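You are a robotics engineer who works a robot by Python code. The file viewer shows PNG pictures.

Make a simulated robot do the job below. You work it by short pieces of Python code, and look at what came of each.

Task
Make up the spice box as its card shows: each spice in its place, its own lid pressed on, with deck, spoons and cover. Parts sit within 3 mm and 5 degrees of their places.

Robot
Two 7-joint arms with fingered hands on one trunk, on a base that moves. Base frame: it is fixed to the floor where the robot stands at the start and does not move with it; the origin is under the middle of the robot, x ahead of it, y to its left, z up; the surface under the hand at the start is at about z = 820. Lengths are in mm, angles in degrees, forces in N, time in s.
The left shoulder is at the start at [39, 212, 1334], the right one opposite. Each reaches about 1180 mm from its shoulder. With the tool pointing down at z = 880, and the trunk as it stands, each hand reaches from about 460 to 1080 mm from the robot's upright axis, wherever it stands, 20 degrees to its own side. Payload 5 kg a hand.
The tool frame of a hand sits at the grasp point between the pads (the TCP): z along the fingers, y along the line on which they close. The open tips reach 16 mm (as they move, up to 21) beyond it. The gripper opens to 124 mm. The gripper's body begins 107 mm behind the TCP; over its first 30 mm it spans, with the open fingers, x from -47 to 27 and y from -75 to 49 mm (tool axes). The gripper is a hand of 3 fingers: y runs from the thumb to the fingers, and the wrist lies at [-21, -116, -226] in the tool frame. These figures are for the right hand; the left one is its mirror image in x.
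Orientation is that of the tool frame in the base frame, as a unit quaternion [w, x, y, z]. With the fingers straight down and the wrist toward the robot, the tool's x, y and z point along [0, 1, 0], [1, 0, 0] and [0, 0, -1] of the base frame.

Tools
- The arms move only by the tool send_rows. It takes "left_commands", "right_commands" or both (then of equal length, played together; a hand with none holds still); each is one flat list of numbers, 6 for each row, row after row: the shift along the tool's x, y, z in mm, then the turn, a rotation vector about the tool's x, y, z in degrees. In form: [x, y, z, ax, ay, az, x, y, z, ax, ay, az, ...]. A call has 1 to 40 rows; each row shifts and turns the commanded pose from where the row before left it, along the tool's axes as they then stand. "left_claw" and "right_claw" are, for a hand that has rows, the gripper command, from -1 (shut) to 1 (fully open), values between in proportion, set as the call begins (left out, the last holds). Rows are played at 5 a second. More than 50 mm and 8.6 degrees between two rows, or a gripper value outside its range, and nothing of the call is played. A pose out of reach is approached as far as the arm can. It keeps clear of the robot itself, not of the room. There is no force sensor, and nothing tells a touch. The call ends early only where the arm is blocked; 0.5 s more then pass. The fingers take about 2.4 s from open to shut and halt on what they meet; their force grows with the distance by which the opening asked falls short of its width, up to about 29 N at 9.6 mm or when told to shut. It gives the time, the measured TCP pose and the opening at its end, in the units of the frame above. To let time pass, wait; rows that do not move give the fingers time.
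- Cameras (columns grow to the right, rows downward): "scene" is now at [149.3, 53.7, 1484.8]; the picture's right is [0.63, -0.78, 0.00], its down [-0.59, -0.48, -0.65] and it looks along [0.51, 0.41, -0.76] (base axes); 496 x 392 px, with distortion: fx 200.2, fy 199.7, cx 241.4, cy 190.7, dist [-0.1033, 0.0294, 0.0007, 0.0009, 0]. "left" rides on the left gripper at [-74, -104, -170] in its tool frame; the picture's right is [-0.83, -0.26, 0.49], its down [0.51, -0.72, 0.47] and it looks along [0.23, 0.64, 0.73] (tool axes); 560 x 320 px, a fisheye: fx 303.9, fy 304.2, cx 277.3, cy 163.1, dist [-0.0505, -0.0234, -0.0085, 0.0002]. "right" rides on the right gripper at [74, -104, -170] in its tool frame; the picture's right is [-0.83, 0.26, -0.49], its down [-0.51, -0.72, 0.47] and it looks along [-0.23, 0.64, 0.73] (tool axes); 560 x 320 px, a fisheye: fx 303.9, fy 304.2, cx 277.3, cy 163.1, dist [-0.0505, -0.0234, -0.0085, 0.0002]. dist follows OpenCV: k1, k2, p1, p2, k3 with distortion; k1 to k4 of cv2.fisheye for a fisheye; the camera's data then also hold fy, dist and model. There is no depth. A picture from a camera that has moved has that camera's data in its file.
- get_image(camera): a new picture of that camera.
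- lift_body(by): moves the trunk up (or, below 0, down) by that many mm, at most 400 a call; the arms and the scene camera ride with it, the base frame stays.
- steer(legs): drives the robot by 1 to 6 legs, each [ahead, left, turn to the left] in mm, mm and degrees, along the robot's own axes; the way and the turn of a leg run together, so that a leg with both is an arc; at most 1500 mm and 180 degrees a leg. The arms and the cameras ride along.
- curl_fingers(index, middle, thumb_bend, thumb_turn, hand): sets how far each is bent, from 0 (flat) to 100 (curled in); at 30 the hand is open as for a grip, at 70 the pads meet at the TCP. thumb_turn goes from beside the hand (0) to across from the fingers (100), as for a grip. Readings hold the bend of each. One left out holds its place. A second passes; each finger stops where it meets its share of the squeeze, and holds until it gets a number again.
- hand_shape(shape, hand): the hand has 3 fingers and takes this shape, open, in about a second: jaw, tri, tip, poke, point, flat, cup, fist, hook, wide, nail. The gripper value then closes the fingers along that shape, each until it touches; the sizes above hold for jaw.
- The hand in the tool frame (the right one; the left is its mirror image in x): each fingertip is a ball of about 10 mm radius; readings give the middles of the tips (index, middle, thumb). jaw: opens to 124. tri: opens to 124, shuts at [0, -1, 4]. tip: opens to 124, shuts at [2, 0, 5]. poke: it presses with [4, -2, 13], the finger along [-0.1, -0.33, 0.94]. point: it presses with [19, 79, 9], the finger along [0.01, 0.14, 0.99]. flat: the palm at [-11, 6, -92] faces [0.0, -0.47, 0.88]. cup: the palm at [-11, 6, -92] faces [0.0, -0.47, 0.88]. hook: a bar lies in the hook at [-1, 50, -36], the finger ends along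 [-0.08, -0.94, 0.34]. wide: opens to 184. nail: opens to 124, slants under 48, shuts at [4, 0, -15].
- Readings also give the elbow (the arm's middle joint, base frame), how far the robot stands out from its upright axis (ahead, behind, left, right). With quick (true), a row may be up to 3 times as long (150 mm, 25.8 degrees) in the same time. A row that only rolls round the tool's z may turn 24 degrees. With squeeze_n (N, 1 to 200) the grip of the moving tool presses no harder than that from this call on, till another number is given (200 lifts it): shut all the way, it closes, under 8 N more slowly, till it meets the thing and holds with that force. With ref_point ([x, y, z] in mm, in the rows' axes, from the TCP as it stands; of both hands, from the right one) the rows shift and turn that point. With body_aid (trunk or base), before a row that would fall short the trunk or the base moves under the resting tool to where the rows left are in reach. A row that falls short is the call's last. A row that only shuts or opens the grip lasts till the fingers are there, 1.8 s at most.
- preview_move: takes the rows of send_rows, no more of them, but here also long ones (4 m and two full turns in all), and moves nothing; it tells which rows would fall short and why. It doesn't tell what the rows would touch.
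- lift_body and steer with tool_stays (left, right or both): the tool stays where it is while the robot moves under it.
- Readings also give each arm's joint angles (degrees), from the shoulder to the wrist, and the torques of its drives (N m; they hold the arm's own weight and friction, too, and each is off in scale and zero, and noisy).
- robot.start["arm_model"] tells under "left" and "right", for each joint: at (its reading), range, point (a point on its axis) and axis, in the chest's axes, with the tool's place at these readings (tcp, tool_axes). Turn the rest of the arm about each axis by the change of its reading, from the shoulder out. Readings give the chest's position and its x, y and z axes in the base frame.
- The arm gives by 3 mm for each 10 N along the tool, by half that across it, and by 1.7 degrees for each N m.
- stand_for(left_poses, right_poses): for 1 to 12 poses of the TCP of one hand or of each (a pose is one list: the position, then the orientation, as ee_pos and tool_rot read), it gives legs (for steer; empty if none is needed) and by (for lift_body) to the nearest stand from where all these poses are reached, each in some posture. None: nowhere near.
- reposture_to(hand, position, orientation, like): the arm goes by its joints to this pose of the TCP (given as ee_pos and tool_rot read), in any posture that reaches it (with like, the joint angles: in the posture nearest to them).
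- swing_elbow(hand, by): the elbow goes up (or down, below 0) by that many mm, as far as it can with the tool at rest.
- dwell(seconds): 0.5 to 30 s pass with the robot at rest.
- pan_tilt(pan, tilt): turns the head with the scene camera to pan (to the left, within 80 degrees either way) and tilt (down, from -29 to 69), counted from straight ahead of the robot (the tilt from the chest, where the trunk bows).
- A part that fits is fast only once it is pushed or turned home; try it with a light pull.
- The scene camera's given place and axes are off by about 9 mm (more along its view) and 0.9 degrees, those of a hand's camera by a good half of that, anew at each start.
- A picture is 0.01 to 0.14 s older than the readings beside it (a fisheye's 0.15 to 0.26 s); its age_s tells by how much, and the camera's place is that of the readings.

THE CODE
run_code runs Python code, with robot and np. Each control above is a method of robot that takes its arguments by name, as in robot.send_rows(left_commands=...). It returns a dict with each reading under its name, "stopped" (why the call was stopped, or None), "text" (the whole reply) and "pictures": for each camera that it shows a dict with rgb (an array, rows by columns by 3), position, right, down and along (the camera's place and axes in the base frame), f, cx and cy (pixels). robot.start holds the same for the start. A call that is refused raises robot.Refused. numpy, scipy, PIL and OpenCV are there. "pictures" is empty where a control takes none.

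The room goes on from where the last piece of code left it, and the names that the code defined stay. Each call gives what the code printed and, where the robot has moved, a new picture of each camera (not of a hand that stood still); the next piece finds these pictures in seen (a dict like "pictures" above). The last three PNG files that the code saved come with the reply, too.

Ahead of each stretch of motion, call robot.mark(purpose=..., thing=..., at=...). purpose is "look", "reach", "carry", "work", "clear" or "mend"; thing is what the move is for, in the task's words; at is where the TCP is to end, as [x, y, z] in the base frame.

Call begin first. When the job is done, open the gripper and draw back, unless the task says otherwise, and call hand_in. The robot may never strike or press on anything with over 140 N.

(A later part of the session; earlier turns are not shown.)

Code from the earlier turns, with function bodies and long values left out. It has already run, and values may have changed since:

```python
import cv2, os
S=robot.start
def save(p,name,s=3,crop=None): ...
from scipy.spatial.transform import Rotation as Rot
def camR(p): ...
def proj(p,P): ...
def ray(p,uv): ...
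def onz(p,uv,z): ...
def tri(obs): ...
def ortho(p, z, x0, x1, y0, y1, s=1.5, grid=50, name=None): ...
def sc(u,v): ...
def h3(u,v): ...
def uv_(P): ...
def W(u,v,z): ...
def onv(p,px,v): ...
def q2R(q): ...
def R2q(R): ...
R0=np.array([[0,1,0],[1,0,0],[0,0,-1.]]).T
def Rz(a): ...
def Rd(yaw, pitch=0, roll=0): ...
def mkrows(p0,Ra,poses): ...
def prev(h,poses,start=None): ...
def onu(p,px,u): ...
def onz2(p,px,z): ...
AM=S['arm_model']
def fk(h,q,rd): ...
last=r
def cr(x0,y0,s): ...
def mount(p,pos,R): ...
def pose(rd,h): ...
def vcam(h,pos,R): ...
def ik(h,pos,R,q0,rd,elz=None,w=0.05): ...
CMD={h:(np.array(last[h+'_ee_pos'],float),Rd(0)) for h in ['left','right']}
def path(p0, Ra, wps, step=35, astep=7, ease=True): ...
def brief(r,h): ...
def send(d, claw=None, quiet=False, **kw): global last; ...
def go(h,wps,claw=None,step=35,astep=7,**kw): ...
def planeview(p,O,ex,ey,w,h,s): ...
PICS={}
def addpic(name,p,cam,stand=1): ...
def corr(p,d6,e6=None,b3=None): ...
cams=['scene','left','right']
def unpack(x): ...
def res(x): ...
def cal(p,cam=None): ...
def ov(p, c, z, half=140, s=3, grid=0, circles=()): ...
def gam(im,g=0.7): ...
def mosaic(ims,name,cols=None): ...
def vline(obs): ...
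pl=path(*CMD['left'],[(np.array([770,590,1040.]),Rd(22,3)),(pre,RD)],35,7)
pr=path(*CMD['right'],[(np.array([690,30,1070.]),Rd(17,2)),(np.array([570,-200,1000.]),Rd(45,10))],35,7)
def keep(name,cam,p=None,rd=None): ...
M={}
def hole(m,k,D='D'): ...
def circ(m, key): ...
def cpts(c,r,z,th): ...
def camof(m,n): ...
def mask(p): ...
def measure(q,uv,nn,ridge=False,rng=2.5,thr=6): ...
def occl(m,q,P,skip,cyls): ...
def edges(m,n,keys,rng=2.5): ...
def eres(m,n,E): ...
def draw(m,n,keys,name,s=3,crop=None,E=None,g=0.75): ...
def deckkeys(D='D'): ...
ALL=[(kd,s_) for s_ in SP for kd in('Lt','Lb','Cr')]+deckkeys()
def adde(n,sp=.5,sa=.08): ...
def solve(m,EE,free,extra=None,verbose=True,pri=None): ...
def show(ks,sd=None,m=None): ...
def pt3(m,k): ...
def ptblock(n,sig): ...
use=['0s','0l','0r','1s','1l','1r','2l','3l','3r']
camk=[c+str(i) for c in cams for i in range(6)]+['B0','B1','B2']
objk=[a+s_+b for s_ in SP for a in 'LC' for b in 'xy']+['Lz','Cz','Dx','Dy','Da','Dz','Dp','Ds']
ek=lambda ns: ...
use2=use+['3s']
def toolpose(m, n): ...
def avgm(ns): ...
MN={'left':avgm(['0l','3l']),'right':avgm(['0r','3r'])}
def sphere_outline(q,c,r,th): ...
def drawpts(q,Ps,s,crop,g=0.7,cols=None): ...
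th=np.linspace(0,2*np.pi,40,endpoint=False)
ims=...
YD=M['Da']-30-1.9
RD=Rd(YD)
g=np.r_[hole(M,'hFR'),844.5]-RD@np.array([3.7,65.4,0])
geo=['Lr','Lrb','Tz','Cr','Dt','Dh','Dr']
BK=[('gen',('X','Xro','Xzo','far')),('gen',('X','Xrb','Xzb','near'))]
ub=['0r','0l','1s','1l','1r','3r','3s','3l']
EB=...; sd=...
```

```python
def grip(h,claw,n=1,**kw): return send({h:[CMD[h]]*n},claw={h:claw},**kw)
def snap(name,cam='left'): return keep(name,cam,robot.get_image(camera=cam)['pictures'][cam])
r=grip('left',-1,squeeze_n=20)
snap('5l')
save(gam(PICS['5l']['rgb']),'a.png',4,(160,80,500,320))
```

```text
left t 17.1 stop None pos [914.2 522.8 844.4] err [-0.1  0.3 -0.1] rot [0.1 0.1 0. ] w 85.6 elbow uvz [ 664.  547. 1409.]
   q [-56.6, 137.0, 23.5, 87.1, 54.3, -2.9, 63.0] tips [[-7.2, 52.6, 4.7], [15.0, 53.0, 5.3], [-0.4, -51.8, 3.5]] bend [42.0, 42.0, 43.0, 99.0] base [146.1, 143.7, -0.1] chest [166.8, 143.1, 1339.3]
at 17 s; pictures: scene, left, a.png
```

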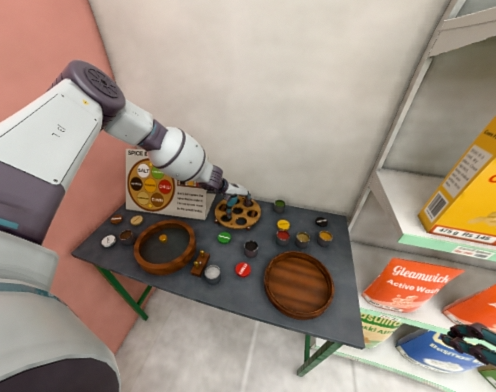

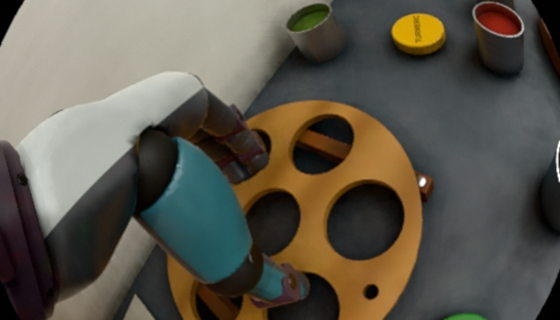

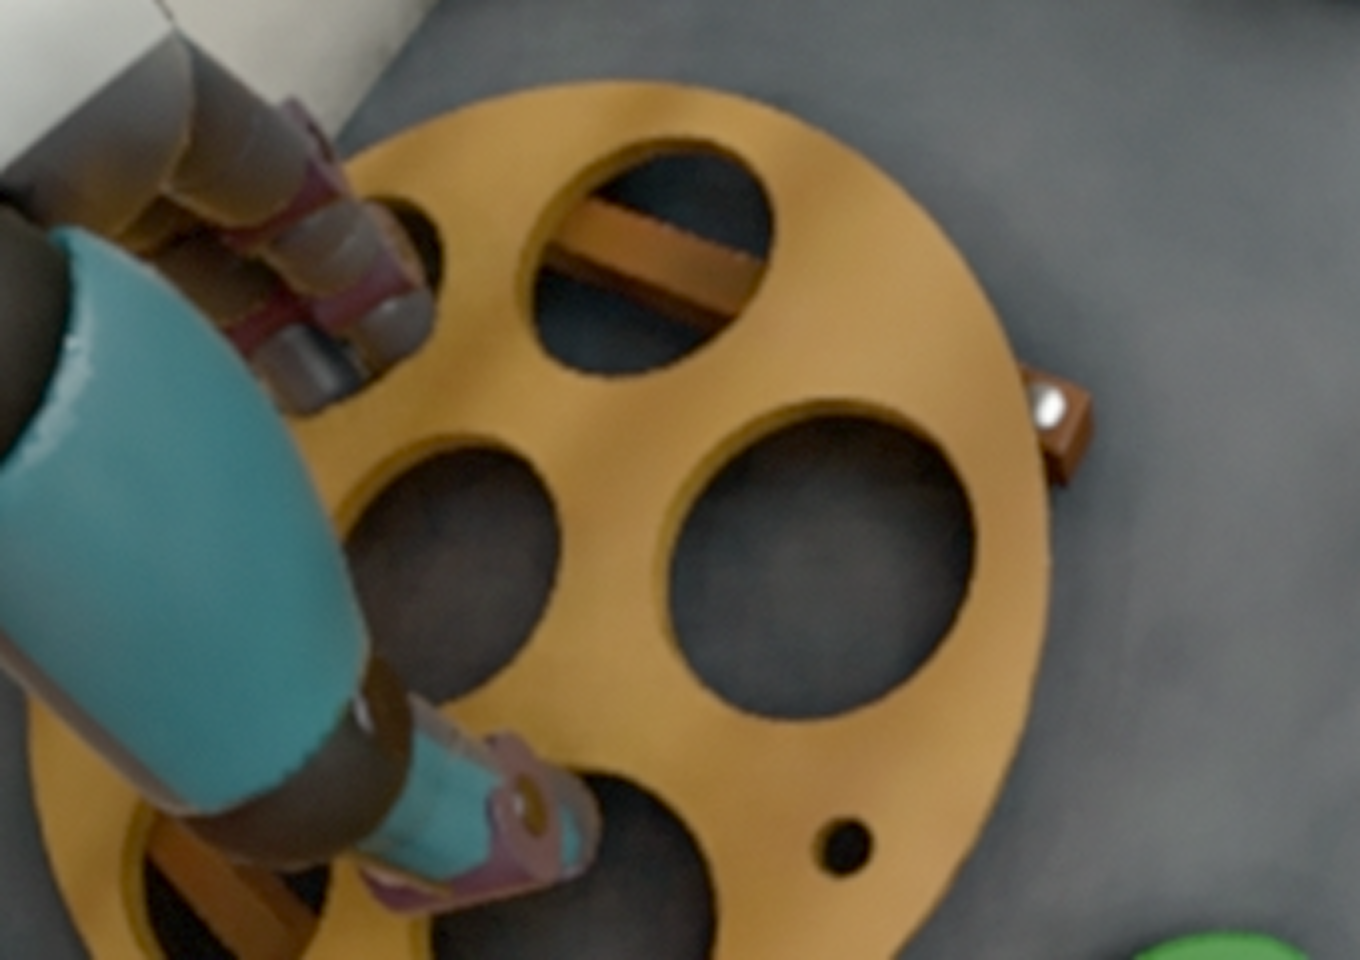

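```python
p0=CMD['left'][0]
mid=np.array([800,338,925.])
c=vcam('left',mid,RD); print(proj(c,cpts([700.6,172.9],117,857,np.linspace(0,2*np.pi,8,endpoint=False))).round().tolist())
robot.mark(purpose="carry",thing="deck",at=[704,171,846])
r=go('left',[(p0+[0,0,20],RD,10),(p0+[-6,-6,65],RD,22),(mid,RD,35)])
snap('6l');snap('6s','scene');snap('6r','right')
save(gam(PICS['6l']['rgb']),'a.png',4,(160,0,560,320))
```

```text
[[413.0, 108.0], [388.0, 190.0], [431.0, 282.0], [520.0, 303.0], [577.0, 236.0], [582.0, 148.0], [542.0, 85.0], [476.0, 70.0]]
left t 19.9 stop None pos [797.9 338.5 922.7] err [-2.1  0.5 -2.3] rot [0.2 0.1 0. ] w 85.5 elbow uvz [ 641.  581. 1417.]
   q [-54.8, 131.3, 40.6, 116.6, 38.3, -34.4, 79.0] tips [[-8.2, 52.1, 4.9], [14.2, 52.7, 4.2], [-0.4, -51.8, 3.5]] bend [43.0, 42.0, 43.0, 99.0] base [146.1, 143.7, -0.1] chest [167.0, 143.4, 1339.3]
at 20 s; pictures: scene, left, a.png
```

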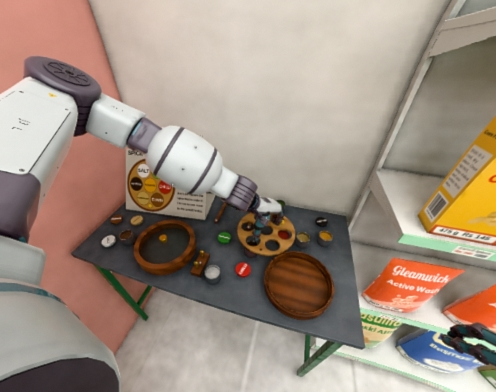

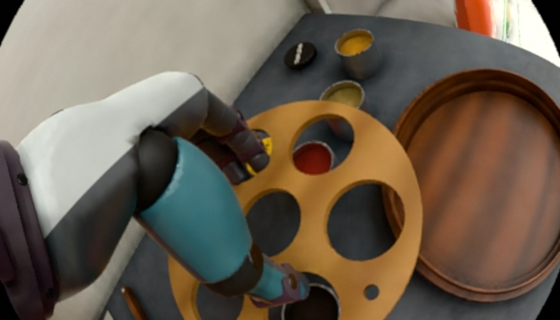

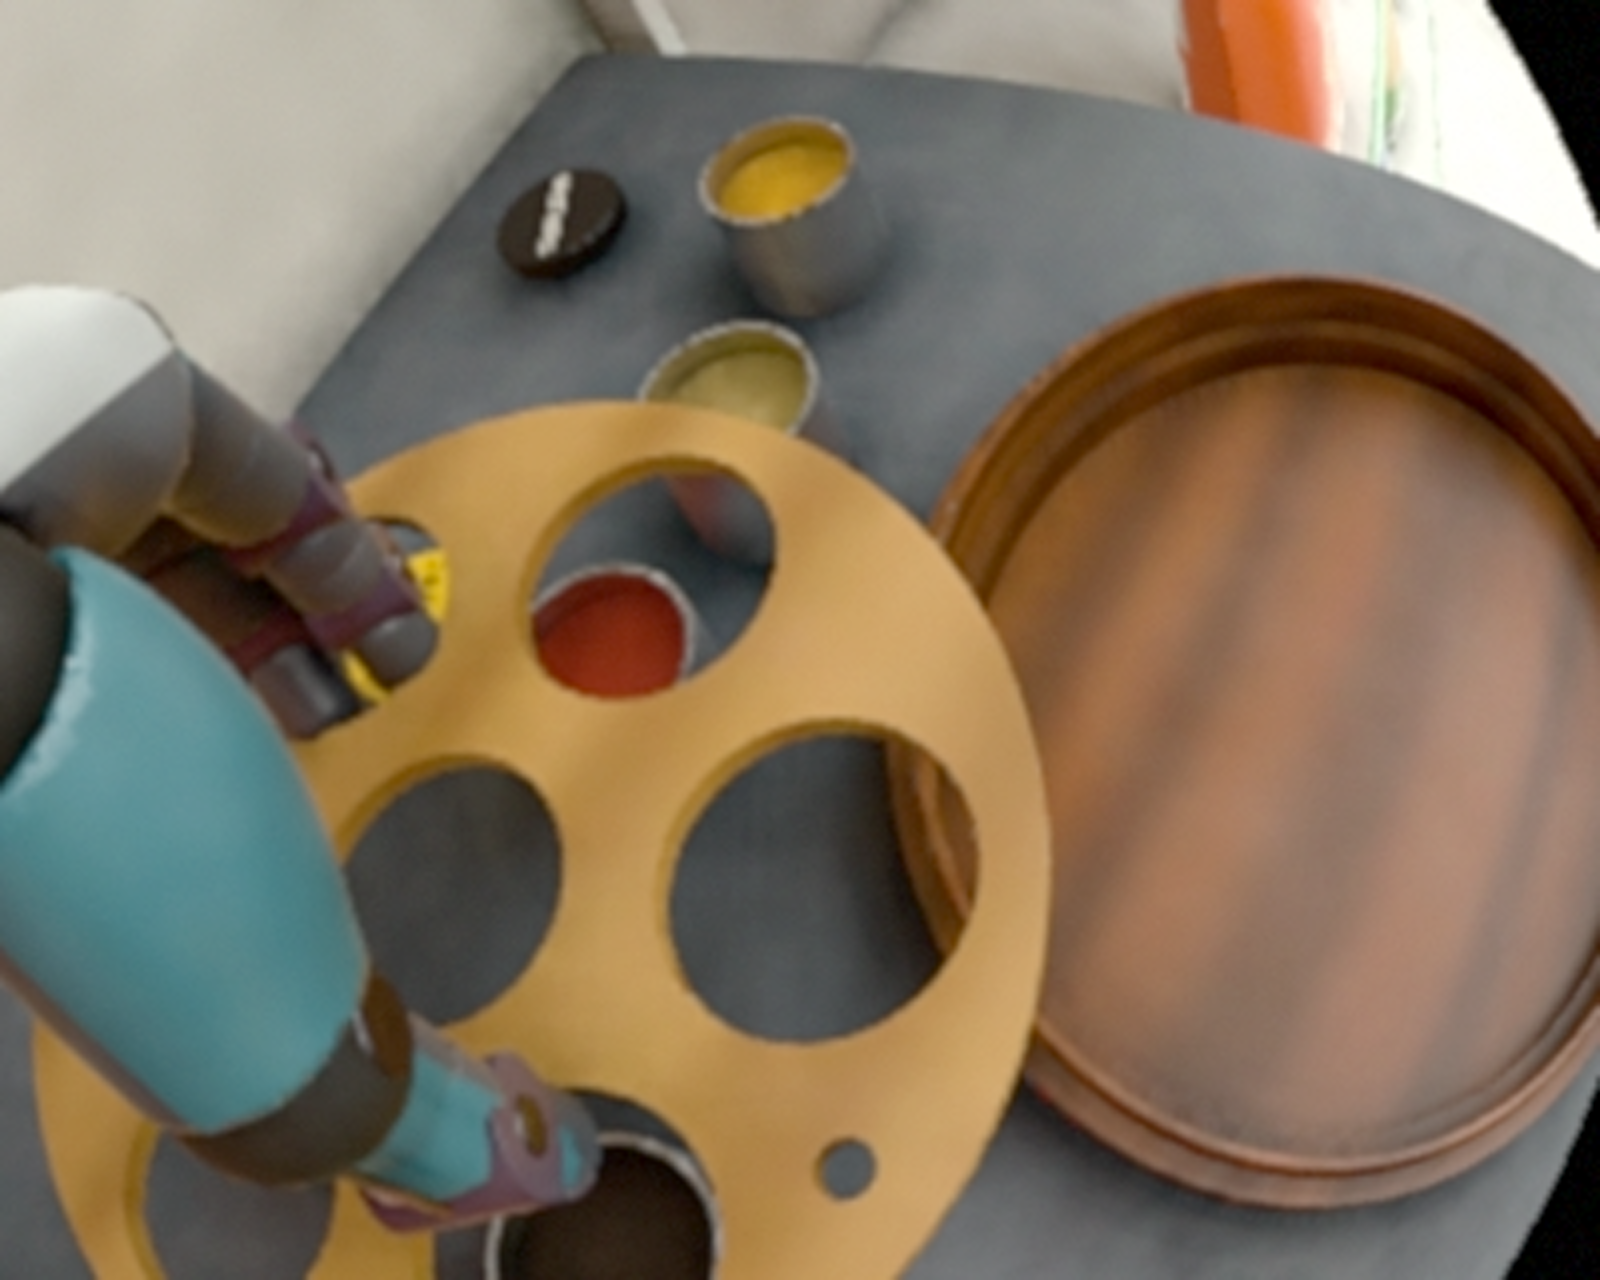

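```python
print(toolpose(M,'6l')[0], toolpose(M,'5l')[0],toolpose(M,'4l')[0])
def handpic(n,new):
    # same picture in a frame fixed to the tool: origin TCP, x = tool y, y = tool x, z up
    p=dict(PICS[n]); c=p['cam']; p['position']=R0@MN[c][0]; p['right'],p['down'],p['along']=MN[c][1]@R0.T; p['name']=new; PICS[new]=p; return p
for n in ['5l','6l']:
    hn=n+'h'; handpic(n,hn); m=dict(M); m.update(Hx=-1.,Hy=2.,Hz=0.5,Ha=31.9)
    for i in range(6): m[hn+'e'+str(i)]=0.
    for rg in (4,2,1.5):
        E=edges(m,hn,deckkeys('H'),rg); sd=solve(m,{hn:E},['Hx','Hy','Hz','Ha',hn+'e3',hn+'e4'])
    show(['Hx','Hy','Hz','Ha',hn+'e3',hn+'e4'],sd,m)
    m[hn+'e3']=m[hn+'e4']=0; sd=solve(m,{hn:E},['Hx','Hy','Hz','Ha']); show(['Hx','Hy','Hz','Ha'],sd,m)
MH=m
# mask the deck in 6l
dp=proj(camof(m,'6lh'),cpts([m['Hx'],m['Hy']],111,m['Hz'],np.linspace(0,2*np.pi,40))); PICS['6l']['occ']=[dp.round().astype(int).tolist()]; adde('6l')
M.update(Xri=108.5,Xzo=859.,Xro=112.,Xrs=117.,Xzs=851.,Xrl=103.,Xzl=842.,Xzf=829.)
keys=[([M['Xx'],M['Xy']],r_,z_) for r_,z_ in [(108.5,859),(117,851),(117,823),(103,829)]]
draw(M,'6l',keys,'a.png',6,(370,55,560,315))
save(gam(PICS['6l']['rgb']),'b.png',6,(370,55,560,315))
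```

```text
[798.8 338.2 924.1] [913.6 523.  843.8] [914.  522.7 844.6]
{'5lh': (282, 0.26)}
{'5lh': (291, 0.24)}
{'5lh': (295, 0.24)}
Hx=-0.82±0.29  Hy=2.28±0.47  Hz=1.30±0.34  Ha=31.28±0.06  5lhe3=0.32±0.15  5lhe4=0.18±0.11
{'5lh': (295, 0.26)}
Hx=-0.41±0.10  Hy=1.26±0.04  Hz=1.67±0.13  Ha=31.34±0.05
{'6lh': (283, 0.24)}
{'6lh': (290, 0.21)}
{'6lh': (286, 0.23)}
Hx=-1.52±0.30  Hy=3.06±0.47  Hz=1.59±0.36  Ha=31.31±0.07  6lhe3=0.63±0.15  6lhe4=0.25±0.11
{'6lh': (286, 0.3)}
Hx=-0.94±0.10  Hy=1.06±0.04  Hz=2.02±0.13  Ha=31.43±0.06
at 20 s; pictures: a.png, b.png
```

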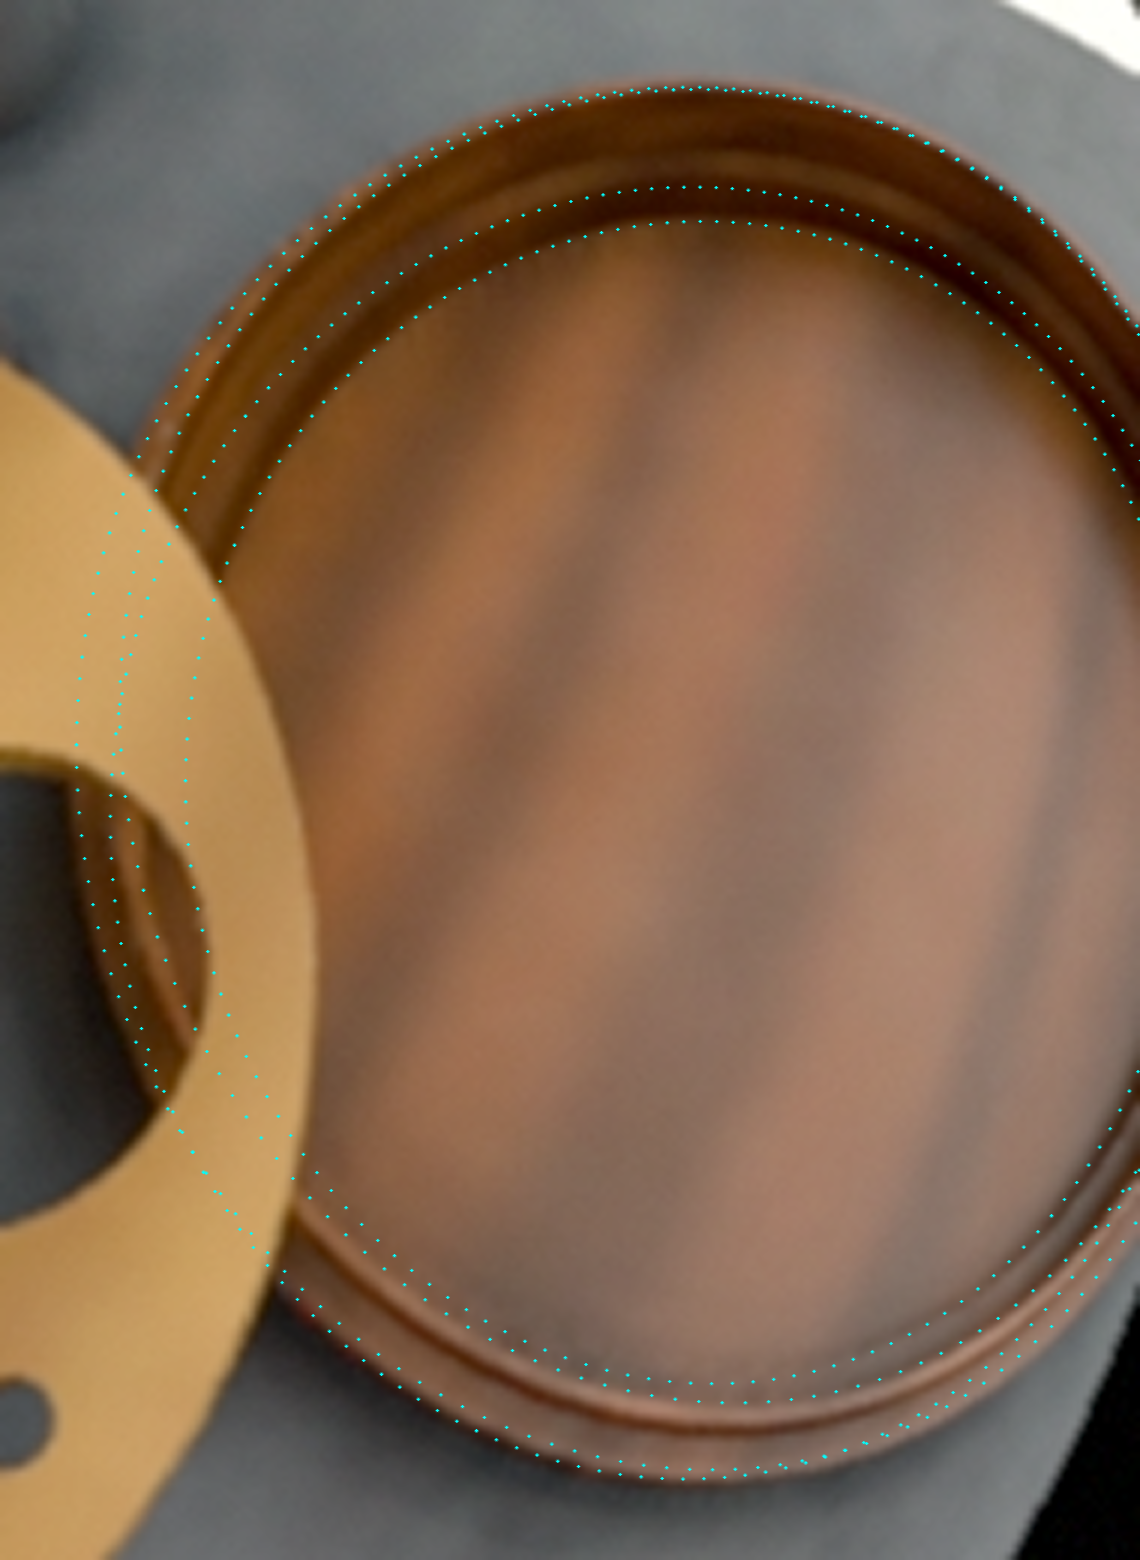

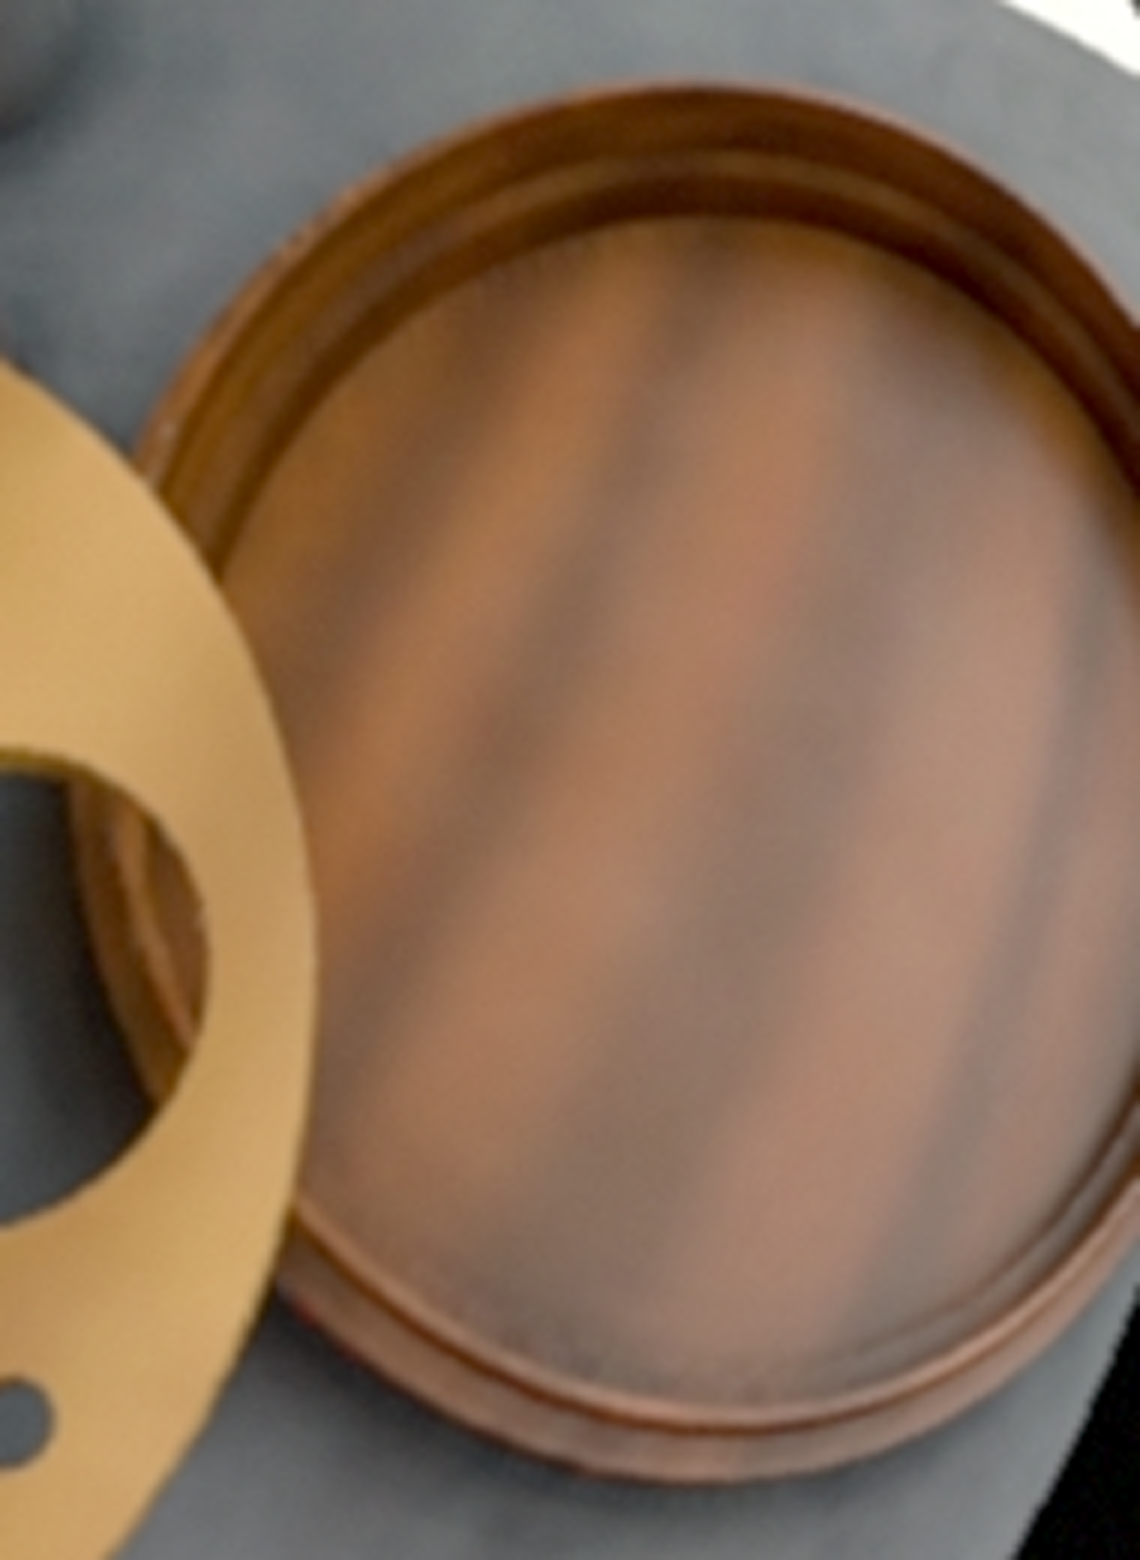

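```python
def polar(q,c,z,r0,r1,s=8,n=720):
    th=np.linspace(0,2*np.pi,n,endpoint=False); rr=np.arange(r0,r1,1/s)
    P=np.stack([c[0]+rr[:,None]*np.cos(th),c[1]+rr[:,None]*np.sin(th),np.full((len(rr),n),float(z))],-1)
    uv=proj(q,P).astype(np.float32); im=gam(cv2.remap(q['rgb'],uv[...,0],uv[...,1],cv2.INTER_CUBIC),.6)
    for r_ in range(int(np.ceil(r0/5)*5),int(r1),5):
        im[int((r_-r0)*s),::8]=(0,255,255); cv2.putText(im,str(r_),(0,int((r_-r0)*s)),0,.4,(255,255,0),1)
    return im
# refine the pose of 6l on the cups and lid it sees
E6=edges(M,'6l',[('Cr','tur'),('Cr','cor'),('Lt','mus'),('Lb','mus')],2.5)
sd=solve(M,{'6l':E6},ek(['6l'])); show(ek(['6l']),sd)
mosaic([polar(camof(M,n),(M['Xx'],M['Xy']),859,80,130,8,1440) for n in ['6l','0r','1r']],'a.png',1)
```

```text
{'6l': (83, 0.2)}
6le0=-0.40±0.37  6le1=-0.17±0.37  6le2=-0.06±0.41  6le3=0.00±0.07  6le4=0.02±0.05  6le5=-0.03±0.06
at 20 s; pictures: a.png
```

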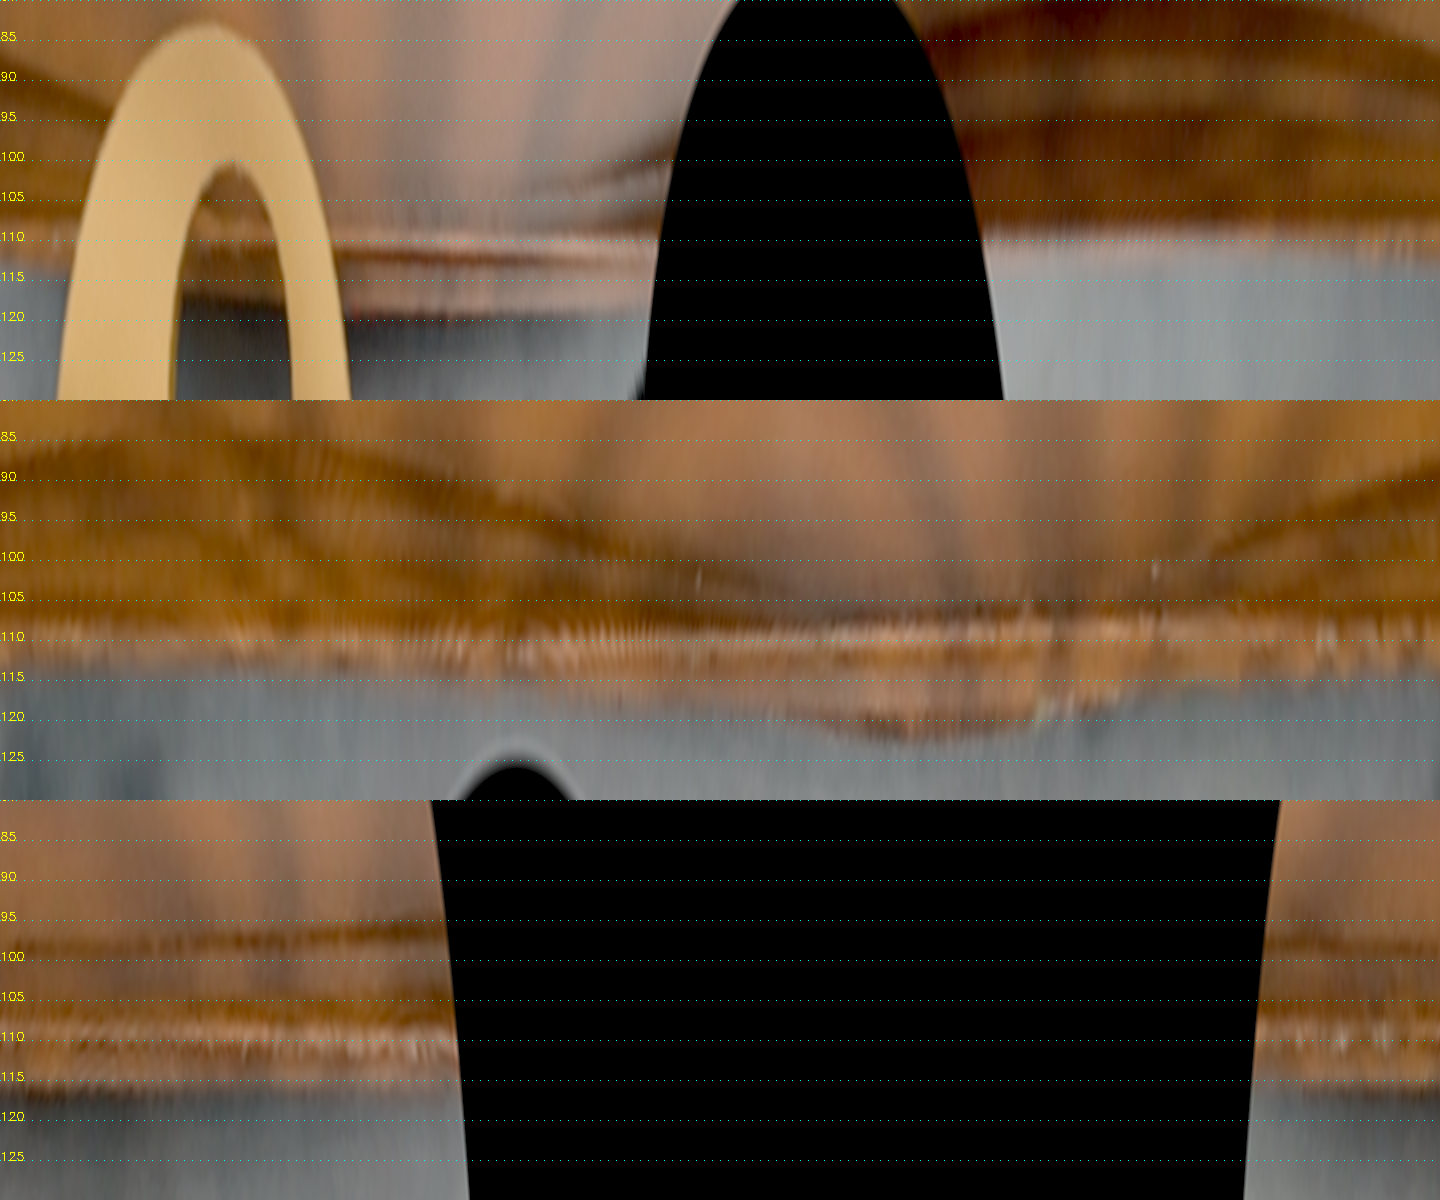

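```python
M['Xx'],M['Xy']=700.4,173.0
RD2=Rd(10.3-31.4)
def hvec(R,v): return R@R0.T@np.asarray(v,float)   # hand-frame (z up) vector to base
tg=np.array([M['Xx'],M['Xy'],870.])-hvec(RD2,[-1.0,1.4,0])
print(tg)
r=go('left',[(tg+[8,14,32],RD2,35),(tg,RD2,14)])
snap('7l');snap('7s','scene');snap('7r','right')
save(gam(PICS['7l']['rgb']),'a.png',4.5,(150,70,480,320))
save(gam(PICS['7r']['rgb']),'b.png',8,(110,0,260,140))
```

```text
[700.8 171.3 870. ]
left t 22.3 stop None pos [700.9 173.8 876.3] err [0.1 2.5 6.3] rot [0.1 0.1 0.2] w 85.4 elbow uvz [ 707.  463. 1364.]
   q [-66.9, 146.8, 47.9, 124.8, 25.5, -54.4, 101.4] tips [[-7.2, 52.2, 5.4], [14.5, 53.6, 4.9], [-0.4, -51.8, 3.5]] bend [43.0, 42.0, 43.0, 99.0] base [146.1, 143.7, -0.1] chest [164.8, 143.9, 1342.2]
at 22 s; pictures: scene, left, a.png, b.png
```

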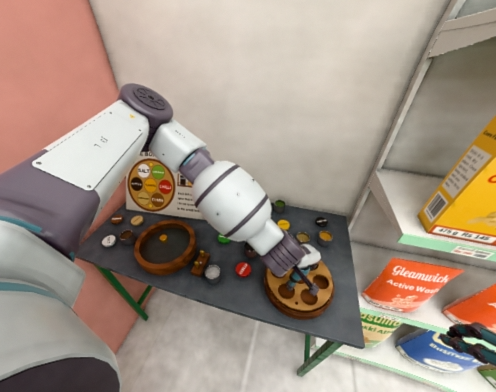

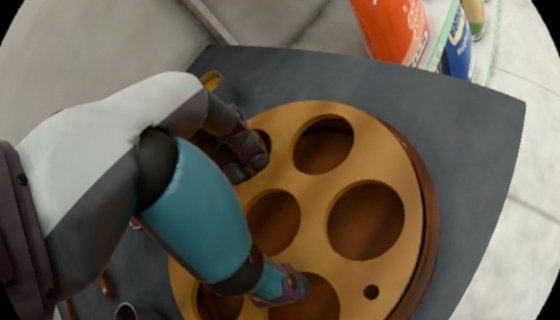

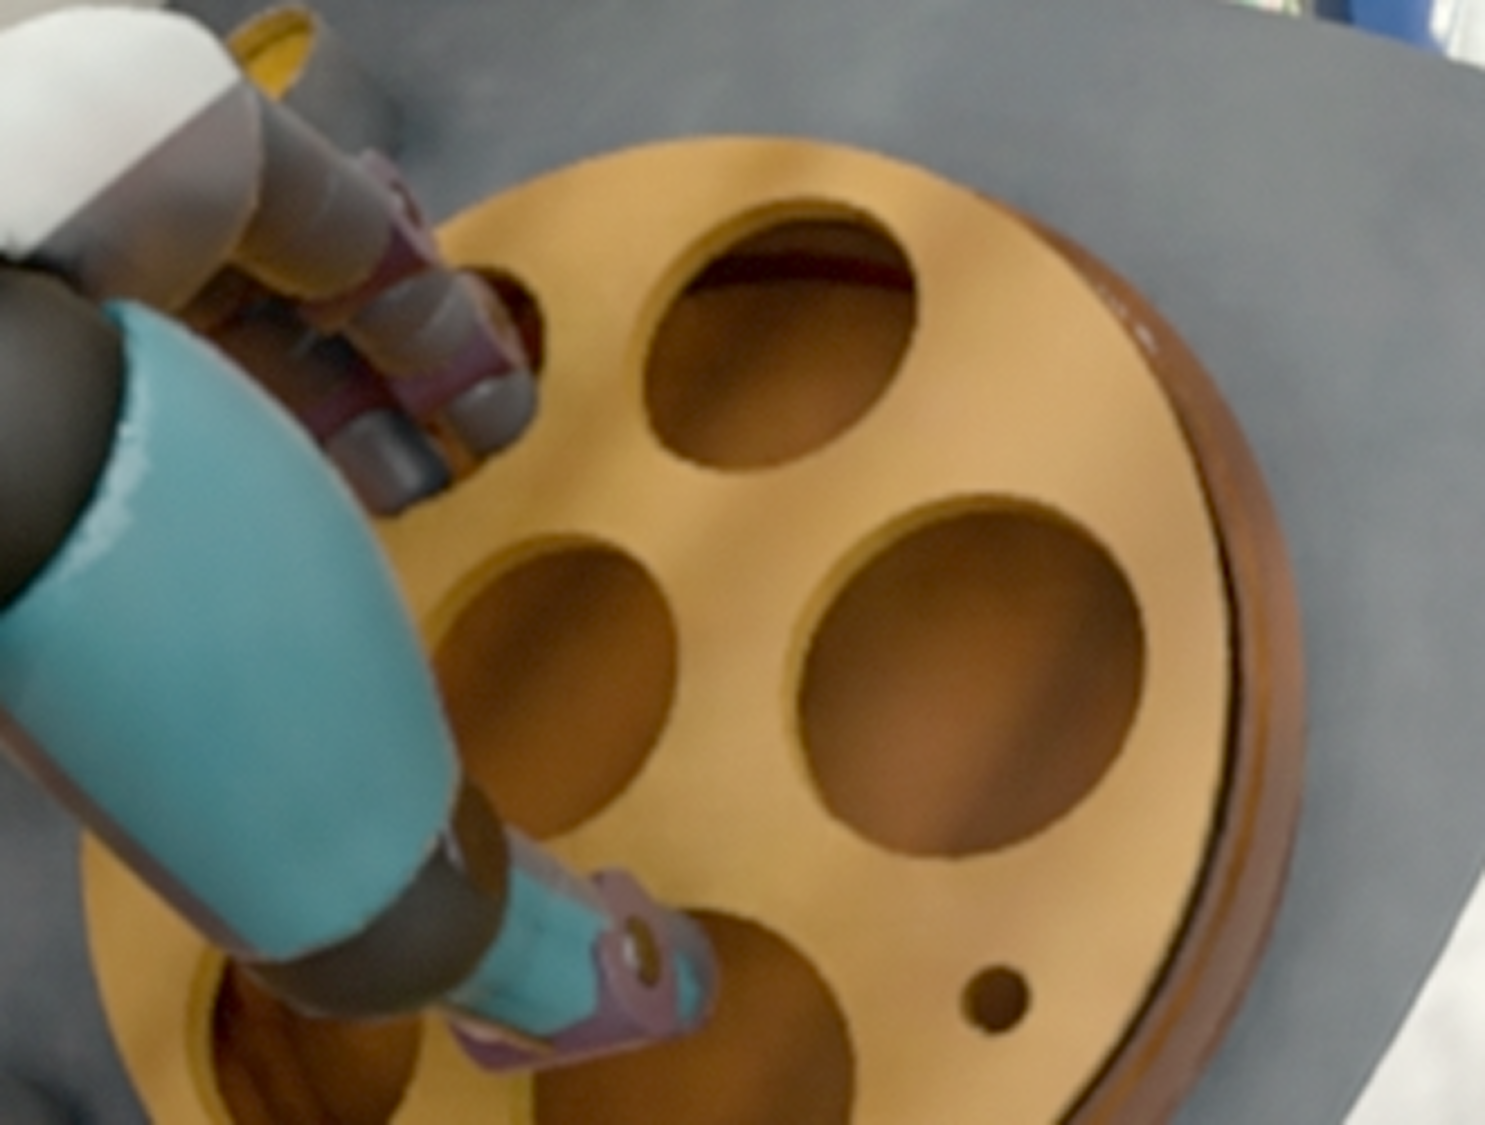

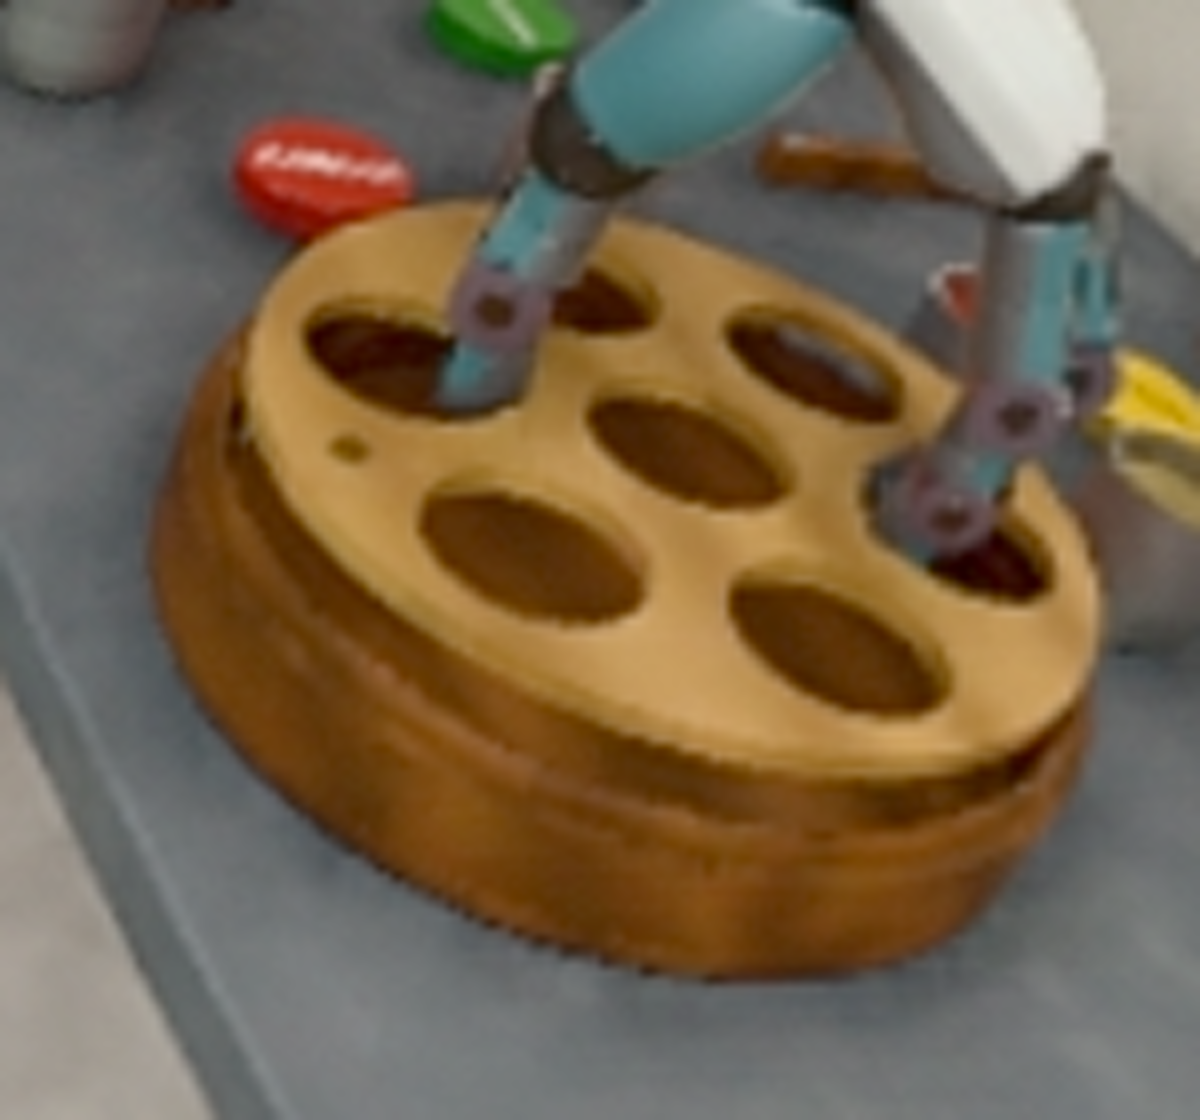

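```python
print(last['text'])
def jac(h,q,rd):
    m=AM[h]; Rc=np.array(rd['chest axes']).T; pc=np.array(rd['chest position'])
    R=np.eye(3); t=np.zeros(3); pts=[]; axs=[]
    for a0,pt,ax,qi in zip(m['at'],m['point'],m['axis'],q):
        pt=np.array(pt); ax=np.array(ax)/np.linalg.norm(ax); pts.append(Rc@(R@pt+t)+pc); axs.append(Rc@R@ax)
        Ri=Rot.from_rotvec(ax*np.radians(qi-a0)).as_matrix(); t=R@(pt-Ri@pt)+t; R=R@Ri
    tcp=Rc@(R@np.array(m['tcp'])+t)+pc; Rt=Rc@R@np.array(m['tool_axes']).T
    J=np.array([np.r_[np.cross(a,tcp-p_)/1000,a] for a,p_ in zip(axs,pts)]).T
    return J,tcp,Rt,np.array(pts)
def track(h,q,poses,rd,w=None,sub=3):
    q=np.array(q,float); Wi=np.diag(1/np.array(w if w is not None else np.ones(7))); out=[]
    for p1,Rb in poses:
        for i in range(sub+2):
            J,t,R,pts=jac(h,q,rd); e=np.r_[(p1-t)/1000,Rot.from_matrix(Rb@R.T).as_rotvec()]/max(1,sub-i)
            q=q+np.degrees(Wi@J.T@np.linalg.solve(J@Wi@J.T+1e-6*np.eye(6),e))
        out.append((q.copy(),pts[3]))
    return out
qL=[2.7,81.8,15.5,132.5,39.9,-102.0,92.5]; qR=[69.7,26.8,-46.5,114.8,31.2,-104.4,53.4]
print(track('left',qL,pl,last)[-1]); print(track('right',qR,pr,last)[-1])
def manifold(h,q,pos,R,rd,n=40,ds=6):
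    for sg in (1,-1):
        qq=np.array(q,float); nv=None; print('dir',sg)
        for i in range(n):
            qq=track(h,qq,[(pos,R)],rd,sub=1)[0][0]; J,t,Rt,pts=jac(h,qq,rd); v=np.linalg.svd(J)[2][-1]
            v=v*sg if nv is None else v*np.sign(v@nv); nv=v
            if i%4==0: print(qq.round(),np.r_[uv_(pts[3]),pts[3,2]].round())
            qq=qq+ds*v
manifold('left',last['left_joint angles'],tg-[0,0,24],RD2,last,20)
manifold('left',[25,16,-29,123,10,-86,17],tg-[0,0,24],RD2,last,24)
print(prev('left',[(tg-[0,0,24],RD2)])['text'])
```

```text
time_s: 22.3
left_ee_pos: [700.9, 173.8, 876.3]
left_tool_rot: [-0.001, 0.824, 0.567, 0.0]
left_gripper_width: 85.4
left_shape: jaw
left_bend: [43.0, 42.0, 43.0, 99.0]
left_fingertips: [[-7.2, 52.2, 5.4], [14.5, 53.6, 4.9], [-0.4, -51.8, 3.5]]
left_joint angles: [-66.9, 146.8, 47.9, 124.8, 25.5, -54.4, 101.4]
left_joint torques: [26.86, -1.88, 14.33, 0.94, -0.73, -0.01, 0.34]
left_elbow: [598.6, 596.4, 1363.6]
left hand out of reach, approached as far as the arm can: row 9 (row 9: joint 1, 2 at its end (1 is at the shoulder); short by 8.0 mm and 0.0 degrees)
right_ee_pos: [569.1, -198.0, 1000.4]
right_tool_rot: [0.034, 0.38, 0.921, 0.081]
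right_gripper_width: 123.7
right_shape: jaw
right_bend: [30.0, 30.0, 30.0, 97.0]
right_fingertips: [[8.8, 71.2, 4.4], [-16.6, 71.9, 5.2], [0.0, -71.7, 2.3]]
right_joint angles: [10.6, 116.1, -34.0, 136.5, 62.6, 3.2, 16.4]
right_joint torques: [17.24, 29.64, 9.37, 3.58, 0.16, 1.18, -0.15]
right_elbow: [233.1, -503.8, 1523.9]
left joints allow a turn about the tool's z of: [40.0, 0.0]
trunk travel left (down, up): [-519.0, 45.0]
robot x, y, heading: [146.1, 143.7, -0.1]
stands out: [647.0, 260.0, 544.0, 743.0]
chest position: [164.8, 143.9, 1342.2]
chest axes: [[0.9601, -0.0015, -0.2797], [0.0015, 1.0, -0.0002], [0.2797, -0.0003, 0.9601]]
head pan, tilt: [28.1, 38.0]
(array([-44.6, 141.7,  12.4,  92. ,  57.4,   0.6,  68.1]), array([ 533.9,  645.2, 1491.5]))
(array([  9.5, 116.3, -33.3, 136.2,  65.3,   3.5,  14. ]), array([ 235.6, -505.6, 1526. ]))
dir 1
[-70. 148.  48. 122.  22. -54. 103.] [ 711.  453. 1337.]
[-61. 157.  36. 122.  19. -49. 118.] [ 722.  387. 1404.]
[-55. 167.  26. 122.  13. -46. 135.] [ 717.  307. 1458.]
[-50. 178.  18. 122.   7. -44. 153.] [ 697.  223. 1494.]
[-48. 189.  11. 122.  -1. -43. 171.] [ 664.  139. 1512.]
dir -1
[-70. 148.  48. 122.  22. -54. 103.] [ 711.  453. 1337.]
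[-82. 141.  62. 122.  24. -59.  89.] [ 687.  502. 1265.]
[-95. 137.  77. 122.  24. -63.  77.] [ 654.  532. 1194.]
[-109.  136.   93.  122.   24.  -68.   67.] [ 614.  546. 1126.]
[-122.  138.  108.  122.   22.  -72.   56.] [ 568.  544. 1060.]
dir 1
[ 25.  17. -29. 122.  11. -84.  16.] [373. 409. 883.]
[ 33.  28. -41. 122.  16. -81.  30.] [441. 478. 928.]
[ 44.  36. -55. 122.  19. -77.  43.] [506. 522. 988.]
[ 56.  41. -70. 122.  22. -73.  55.] [ 562.  543. 1053.]
[ 70.  43. -86. 122.  24. -68.  65.] [ 610.  546. 1119.]
[  84.   43. -102.  122.   24.  -64.   76.] [ 650.  534. 1187.]
dir -1
[ 25.  17. -29. 122.  11. -84.  16.] [373. 409. 883.]
[ 19.   4. -19. 122.   5. -86.   1.] [309. 319. 860.]
[ 15. -10. -10. 122.  -2. -87. -15.] [258. 217. 866.]
[ 14. -25.  -1. 122.  -8. -85. -30.] [226. 111. 901.]
[ 15. -39.   9. 122. -14. -82. -46.] [216.  15. 961.]
[ 19. -52.  21. 122. -18. -78. -60.] [ 227.  -61. 1034.]
left hand would fall short: row 1 (row 1: joint 1, 2 at its end (1 is at the shoulder); short by 21.0 mm and 0.0 degrees; another posture of the arm reaches the last pose; with body_aid the robot looks for a place from which the rows are in reach)
left fingertips at the last pose, as now bent (base frame): [[746.0, 150.0, 848.0], [755.0, 170.0, 848.0], [652.0, 194.0, 849.0]]
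at 22 s; pictures: scene
```

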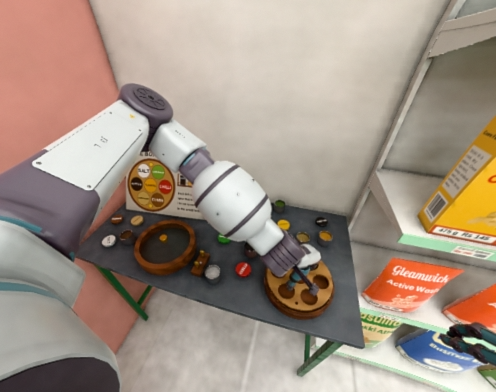

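```python
def fakerd(dz,dp=0,dx=0):
    rd=dict(last); rd['chest position']=(np.array(last['chest position'])+[dx,0,dz]).tolist()
    rd['chest axes']=(Rot.from_euler('y',dp,degrees=True).as_matrix()@np.array(last['chest axes']).T).T.tolist(); return rd
for dz,dp,dx in [(-50,0,0),(-70,0,0),(-90,0,0),(-70,5,30),(-70,8,0)]:
    rd=fakerd(dz,dp,dx); o=track('left',last['left_joint angles'],[(np.array([700.9,173.8,876.3]),RD2)]*2+[(tg-[0,0,24],RD2)],rd,sub=6); print(dz,dp,dx,o[-2][0],o[-1][0])
```

```text
-50 0 0 [-61.5 145.8  48.6 127.7  30.9 -54.2  99.4] [-65.  146.7  48.3 125.8  27.5 -54.3 100.8]
-70 0 0 [-59.2 145.4  48.9 128.8  33.4 -54.1  98.6] [-62.7 146.3  48.6 127.   29.8 -54.3 100. ]
-90 0 0 [-56.8 145.1  49.3 129.8  35.9 -53.9  97.6] [-60.4 145.9  48.9 128.2  32.2 -54.3  99.2]
-70 5 30 [-55.9 144.1  50.4 132.6  31.8 -58.1  99.3] [-59.4 145.   49.8 130.8  28.2 -58.3 100.6]
-70 8 0 [-52.6 144.2  51.1 128.8  34.2 -55.1  96.3] [-56.  145.1  50.6 127.1  30.6 -55.2  97.8]
at 22 s; pictures: none, as the robot has not moved
```

```python
robot.mark(purpose="mend",thing="deck",at=[701,173,876])
r=robot.lift_body(by=-80,tool_stays='left'); last=r; print(r['text'])
snap('8l');snap('8s','scene');snap('8r','right')
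print(toolpose(M,'8l')[0],toolpose(M,'7l')[0])
```

```text
time_s: 24.2
left_ee_pos: [701.2, 174.1, 876.5]
left_tool_rot: [-0.001, 0.824, 0.567, 0.0]
left_gripper_width: 83.0
left_shape: jaw
left_bend: [43.0, 42.0, 44.0, 99.0]
left_fingertips: [[-8.2, 52.3, 5.5], [14.5, 53.6, 4.9], [0.5, -52.1, 3.1]]
left_joint angles: [-49.5, 142.9, 52.1, 134.1, 34.4, -59.2, 97.6]
left_joint torques: [24.45, 0.53, 14.76, -0.05, -0.86, 0.09, 0.27]
left_elbow: [607.2, 619.0, 1321.4]
right_ee_pos: [570.0, -199.5, 919.8]
right_tool_rot: [0.033, 0.38, 0.921, 0.081]
right_gripper_width: 123.7
right_shape: jaw
right_bend: [30.0, 30.0, 30.0, 97.0]
right_fingertips: [[8.8, 71.2, 4.4], [-16.6, 71.9, 5.2], [0.0, -71.7, 2.3]]
right_joint angles: [30.4, 116.6, -43.7, 139.8, 43.5, 2.6, 33.2]
right_joint torques: [13.73, 31.0, 9.26, 3.22, 0.14, 1.31, -0.11]
right_elbow: [230.9, -506.3, 1438.7]
trunk travel left (down, up): [-439.0, 125.0]
robot x, y, heading: [146.1, 143.6, -0.1]
stands out: [648.0, 260.0, 570.0, 743.0]
chest position: [199.0, 143.6, 1254.8]
chest axes: [[0.8944, -0.0013, -0.4472], [0.0015, 1.0, 0.0], [0.4472, -0.0007, 0.8944]]
head pan, tilt: [28.1, 38.0]
[700.7 175.1 876.9] [700.5 174.8 876.6]
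at 24 s; pictures: scene, right
```

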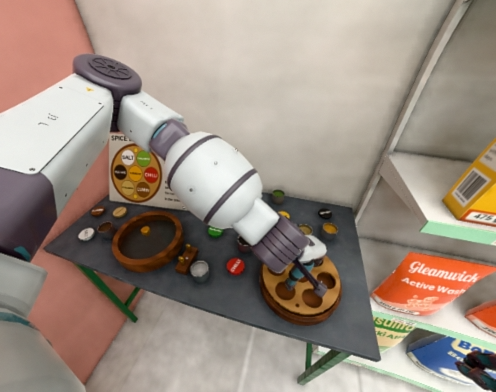

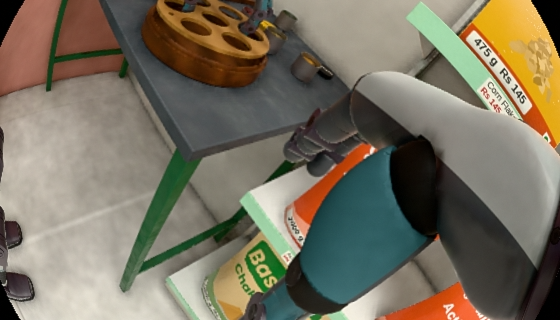

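```python
def fitheld_deck(n):
    hn=n+'h'; handpic(n,hn); m=dict(M); m.update(Hx=-1.,Hy=1.2,Hz=2.,Ha=31.4)
    for i in range(6): m[hn+'e'+str(i)]=0.
    for rg in (3,1.5):
        E=edges(m,hn,deckkeys('H'),rg); sd=solve(m,{hn:E},['Hx','Hy','Hz','Ha'],verbose=False)
    show(['Hx','Hy','Hz','Ha'],sd,m); return m
m=fitheld_deck('8l')
t,R=toolpose(M,'8l'); dc=t+hvec(R,[m['Hx'],m['Hy'],m['Hz']]); print('deck centre',dc)
keys=[([M['Xx'],M['Xy']],r_,z_) for r_,z_ in [(108.3,859),(111.3,859),(117.5,853),(117.3,823),(102.9,832.5),(102.9,843.3)]]
draw(M,'8l',keys,'a.png',6,(280,90,460,320))
mosaic([polar(camof(M,n),(M['Xx'],M['Xy']),z,95,135,8,1440) for n,z in [('8l',859),('6l',859),('8l',823),('8l',853),('6l',853)]],'b.png',1)
draw(M,'8r',keys+[(dc[:2],107.35,dc[2])],'c.png',8,(130,0,290,100))
```

```text
Hx=-0.97±0.09  Hy=1.06±0.04  Hz=2.21±0.13  Ha=30.90±0.05
deck centre [700.2 176.5 879.1]
at 24 s; pictures: a.png, b.png, c.png
```

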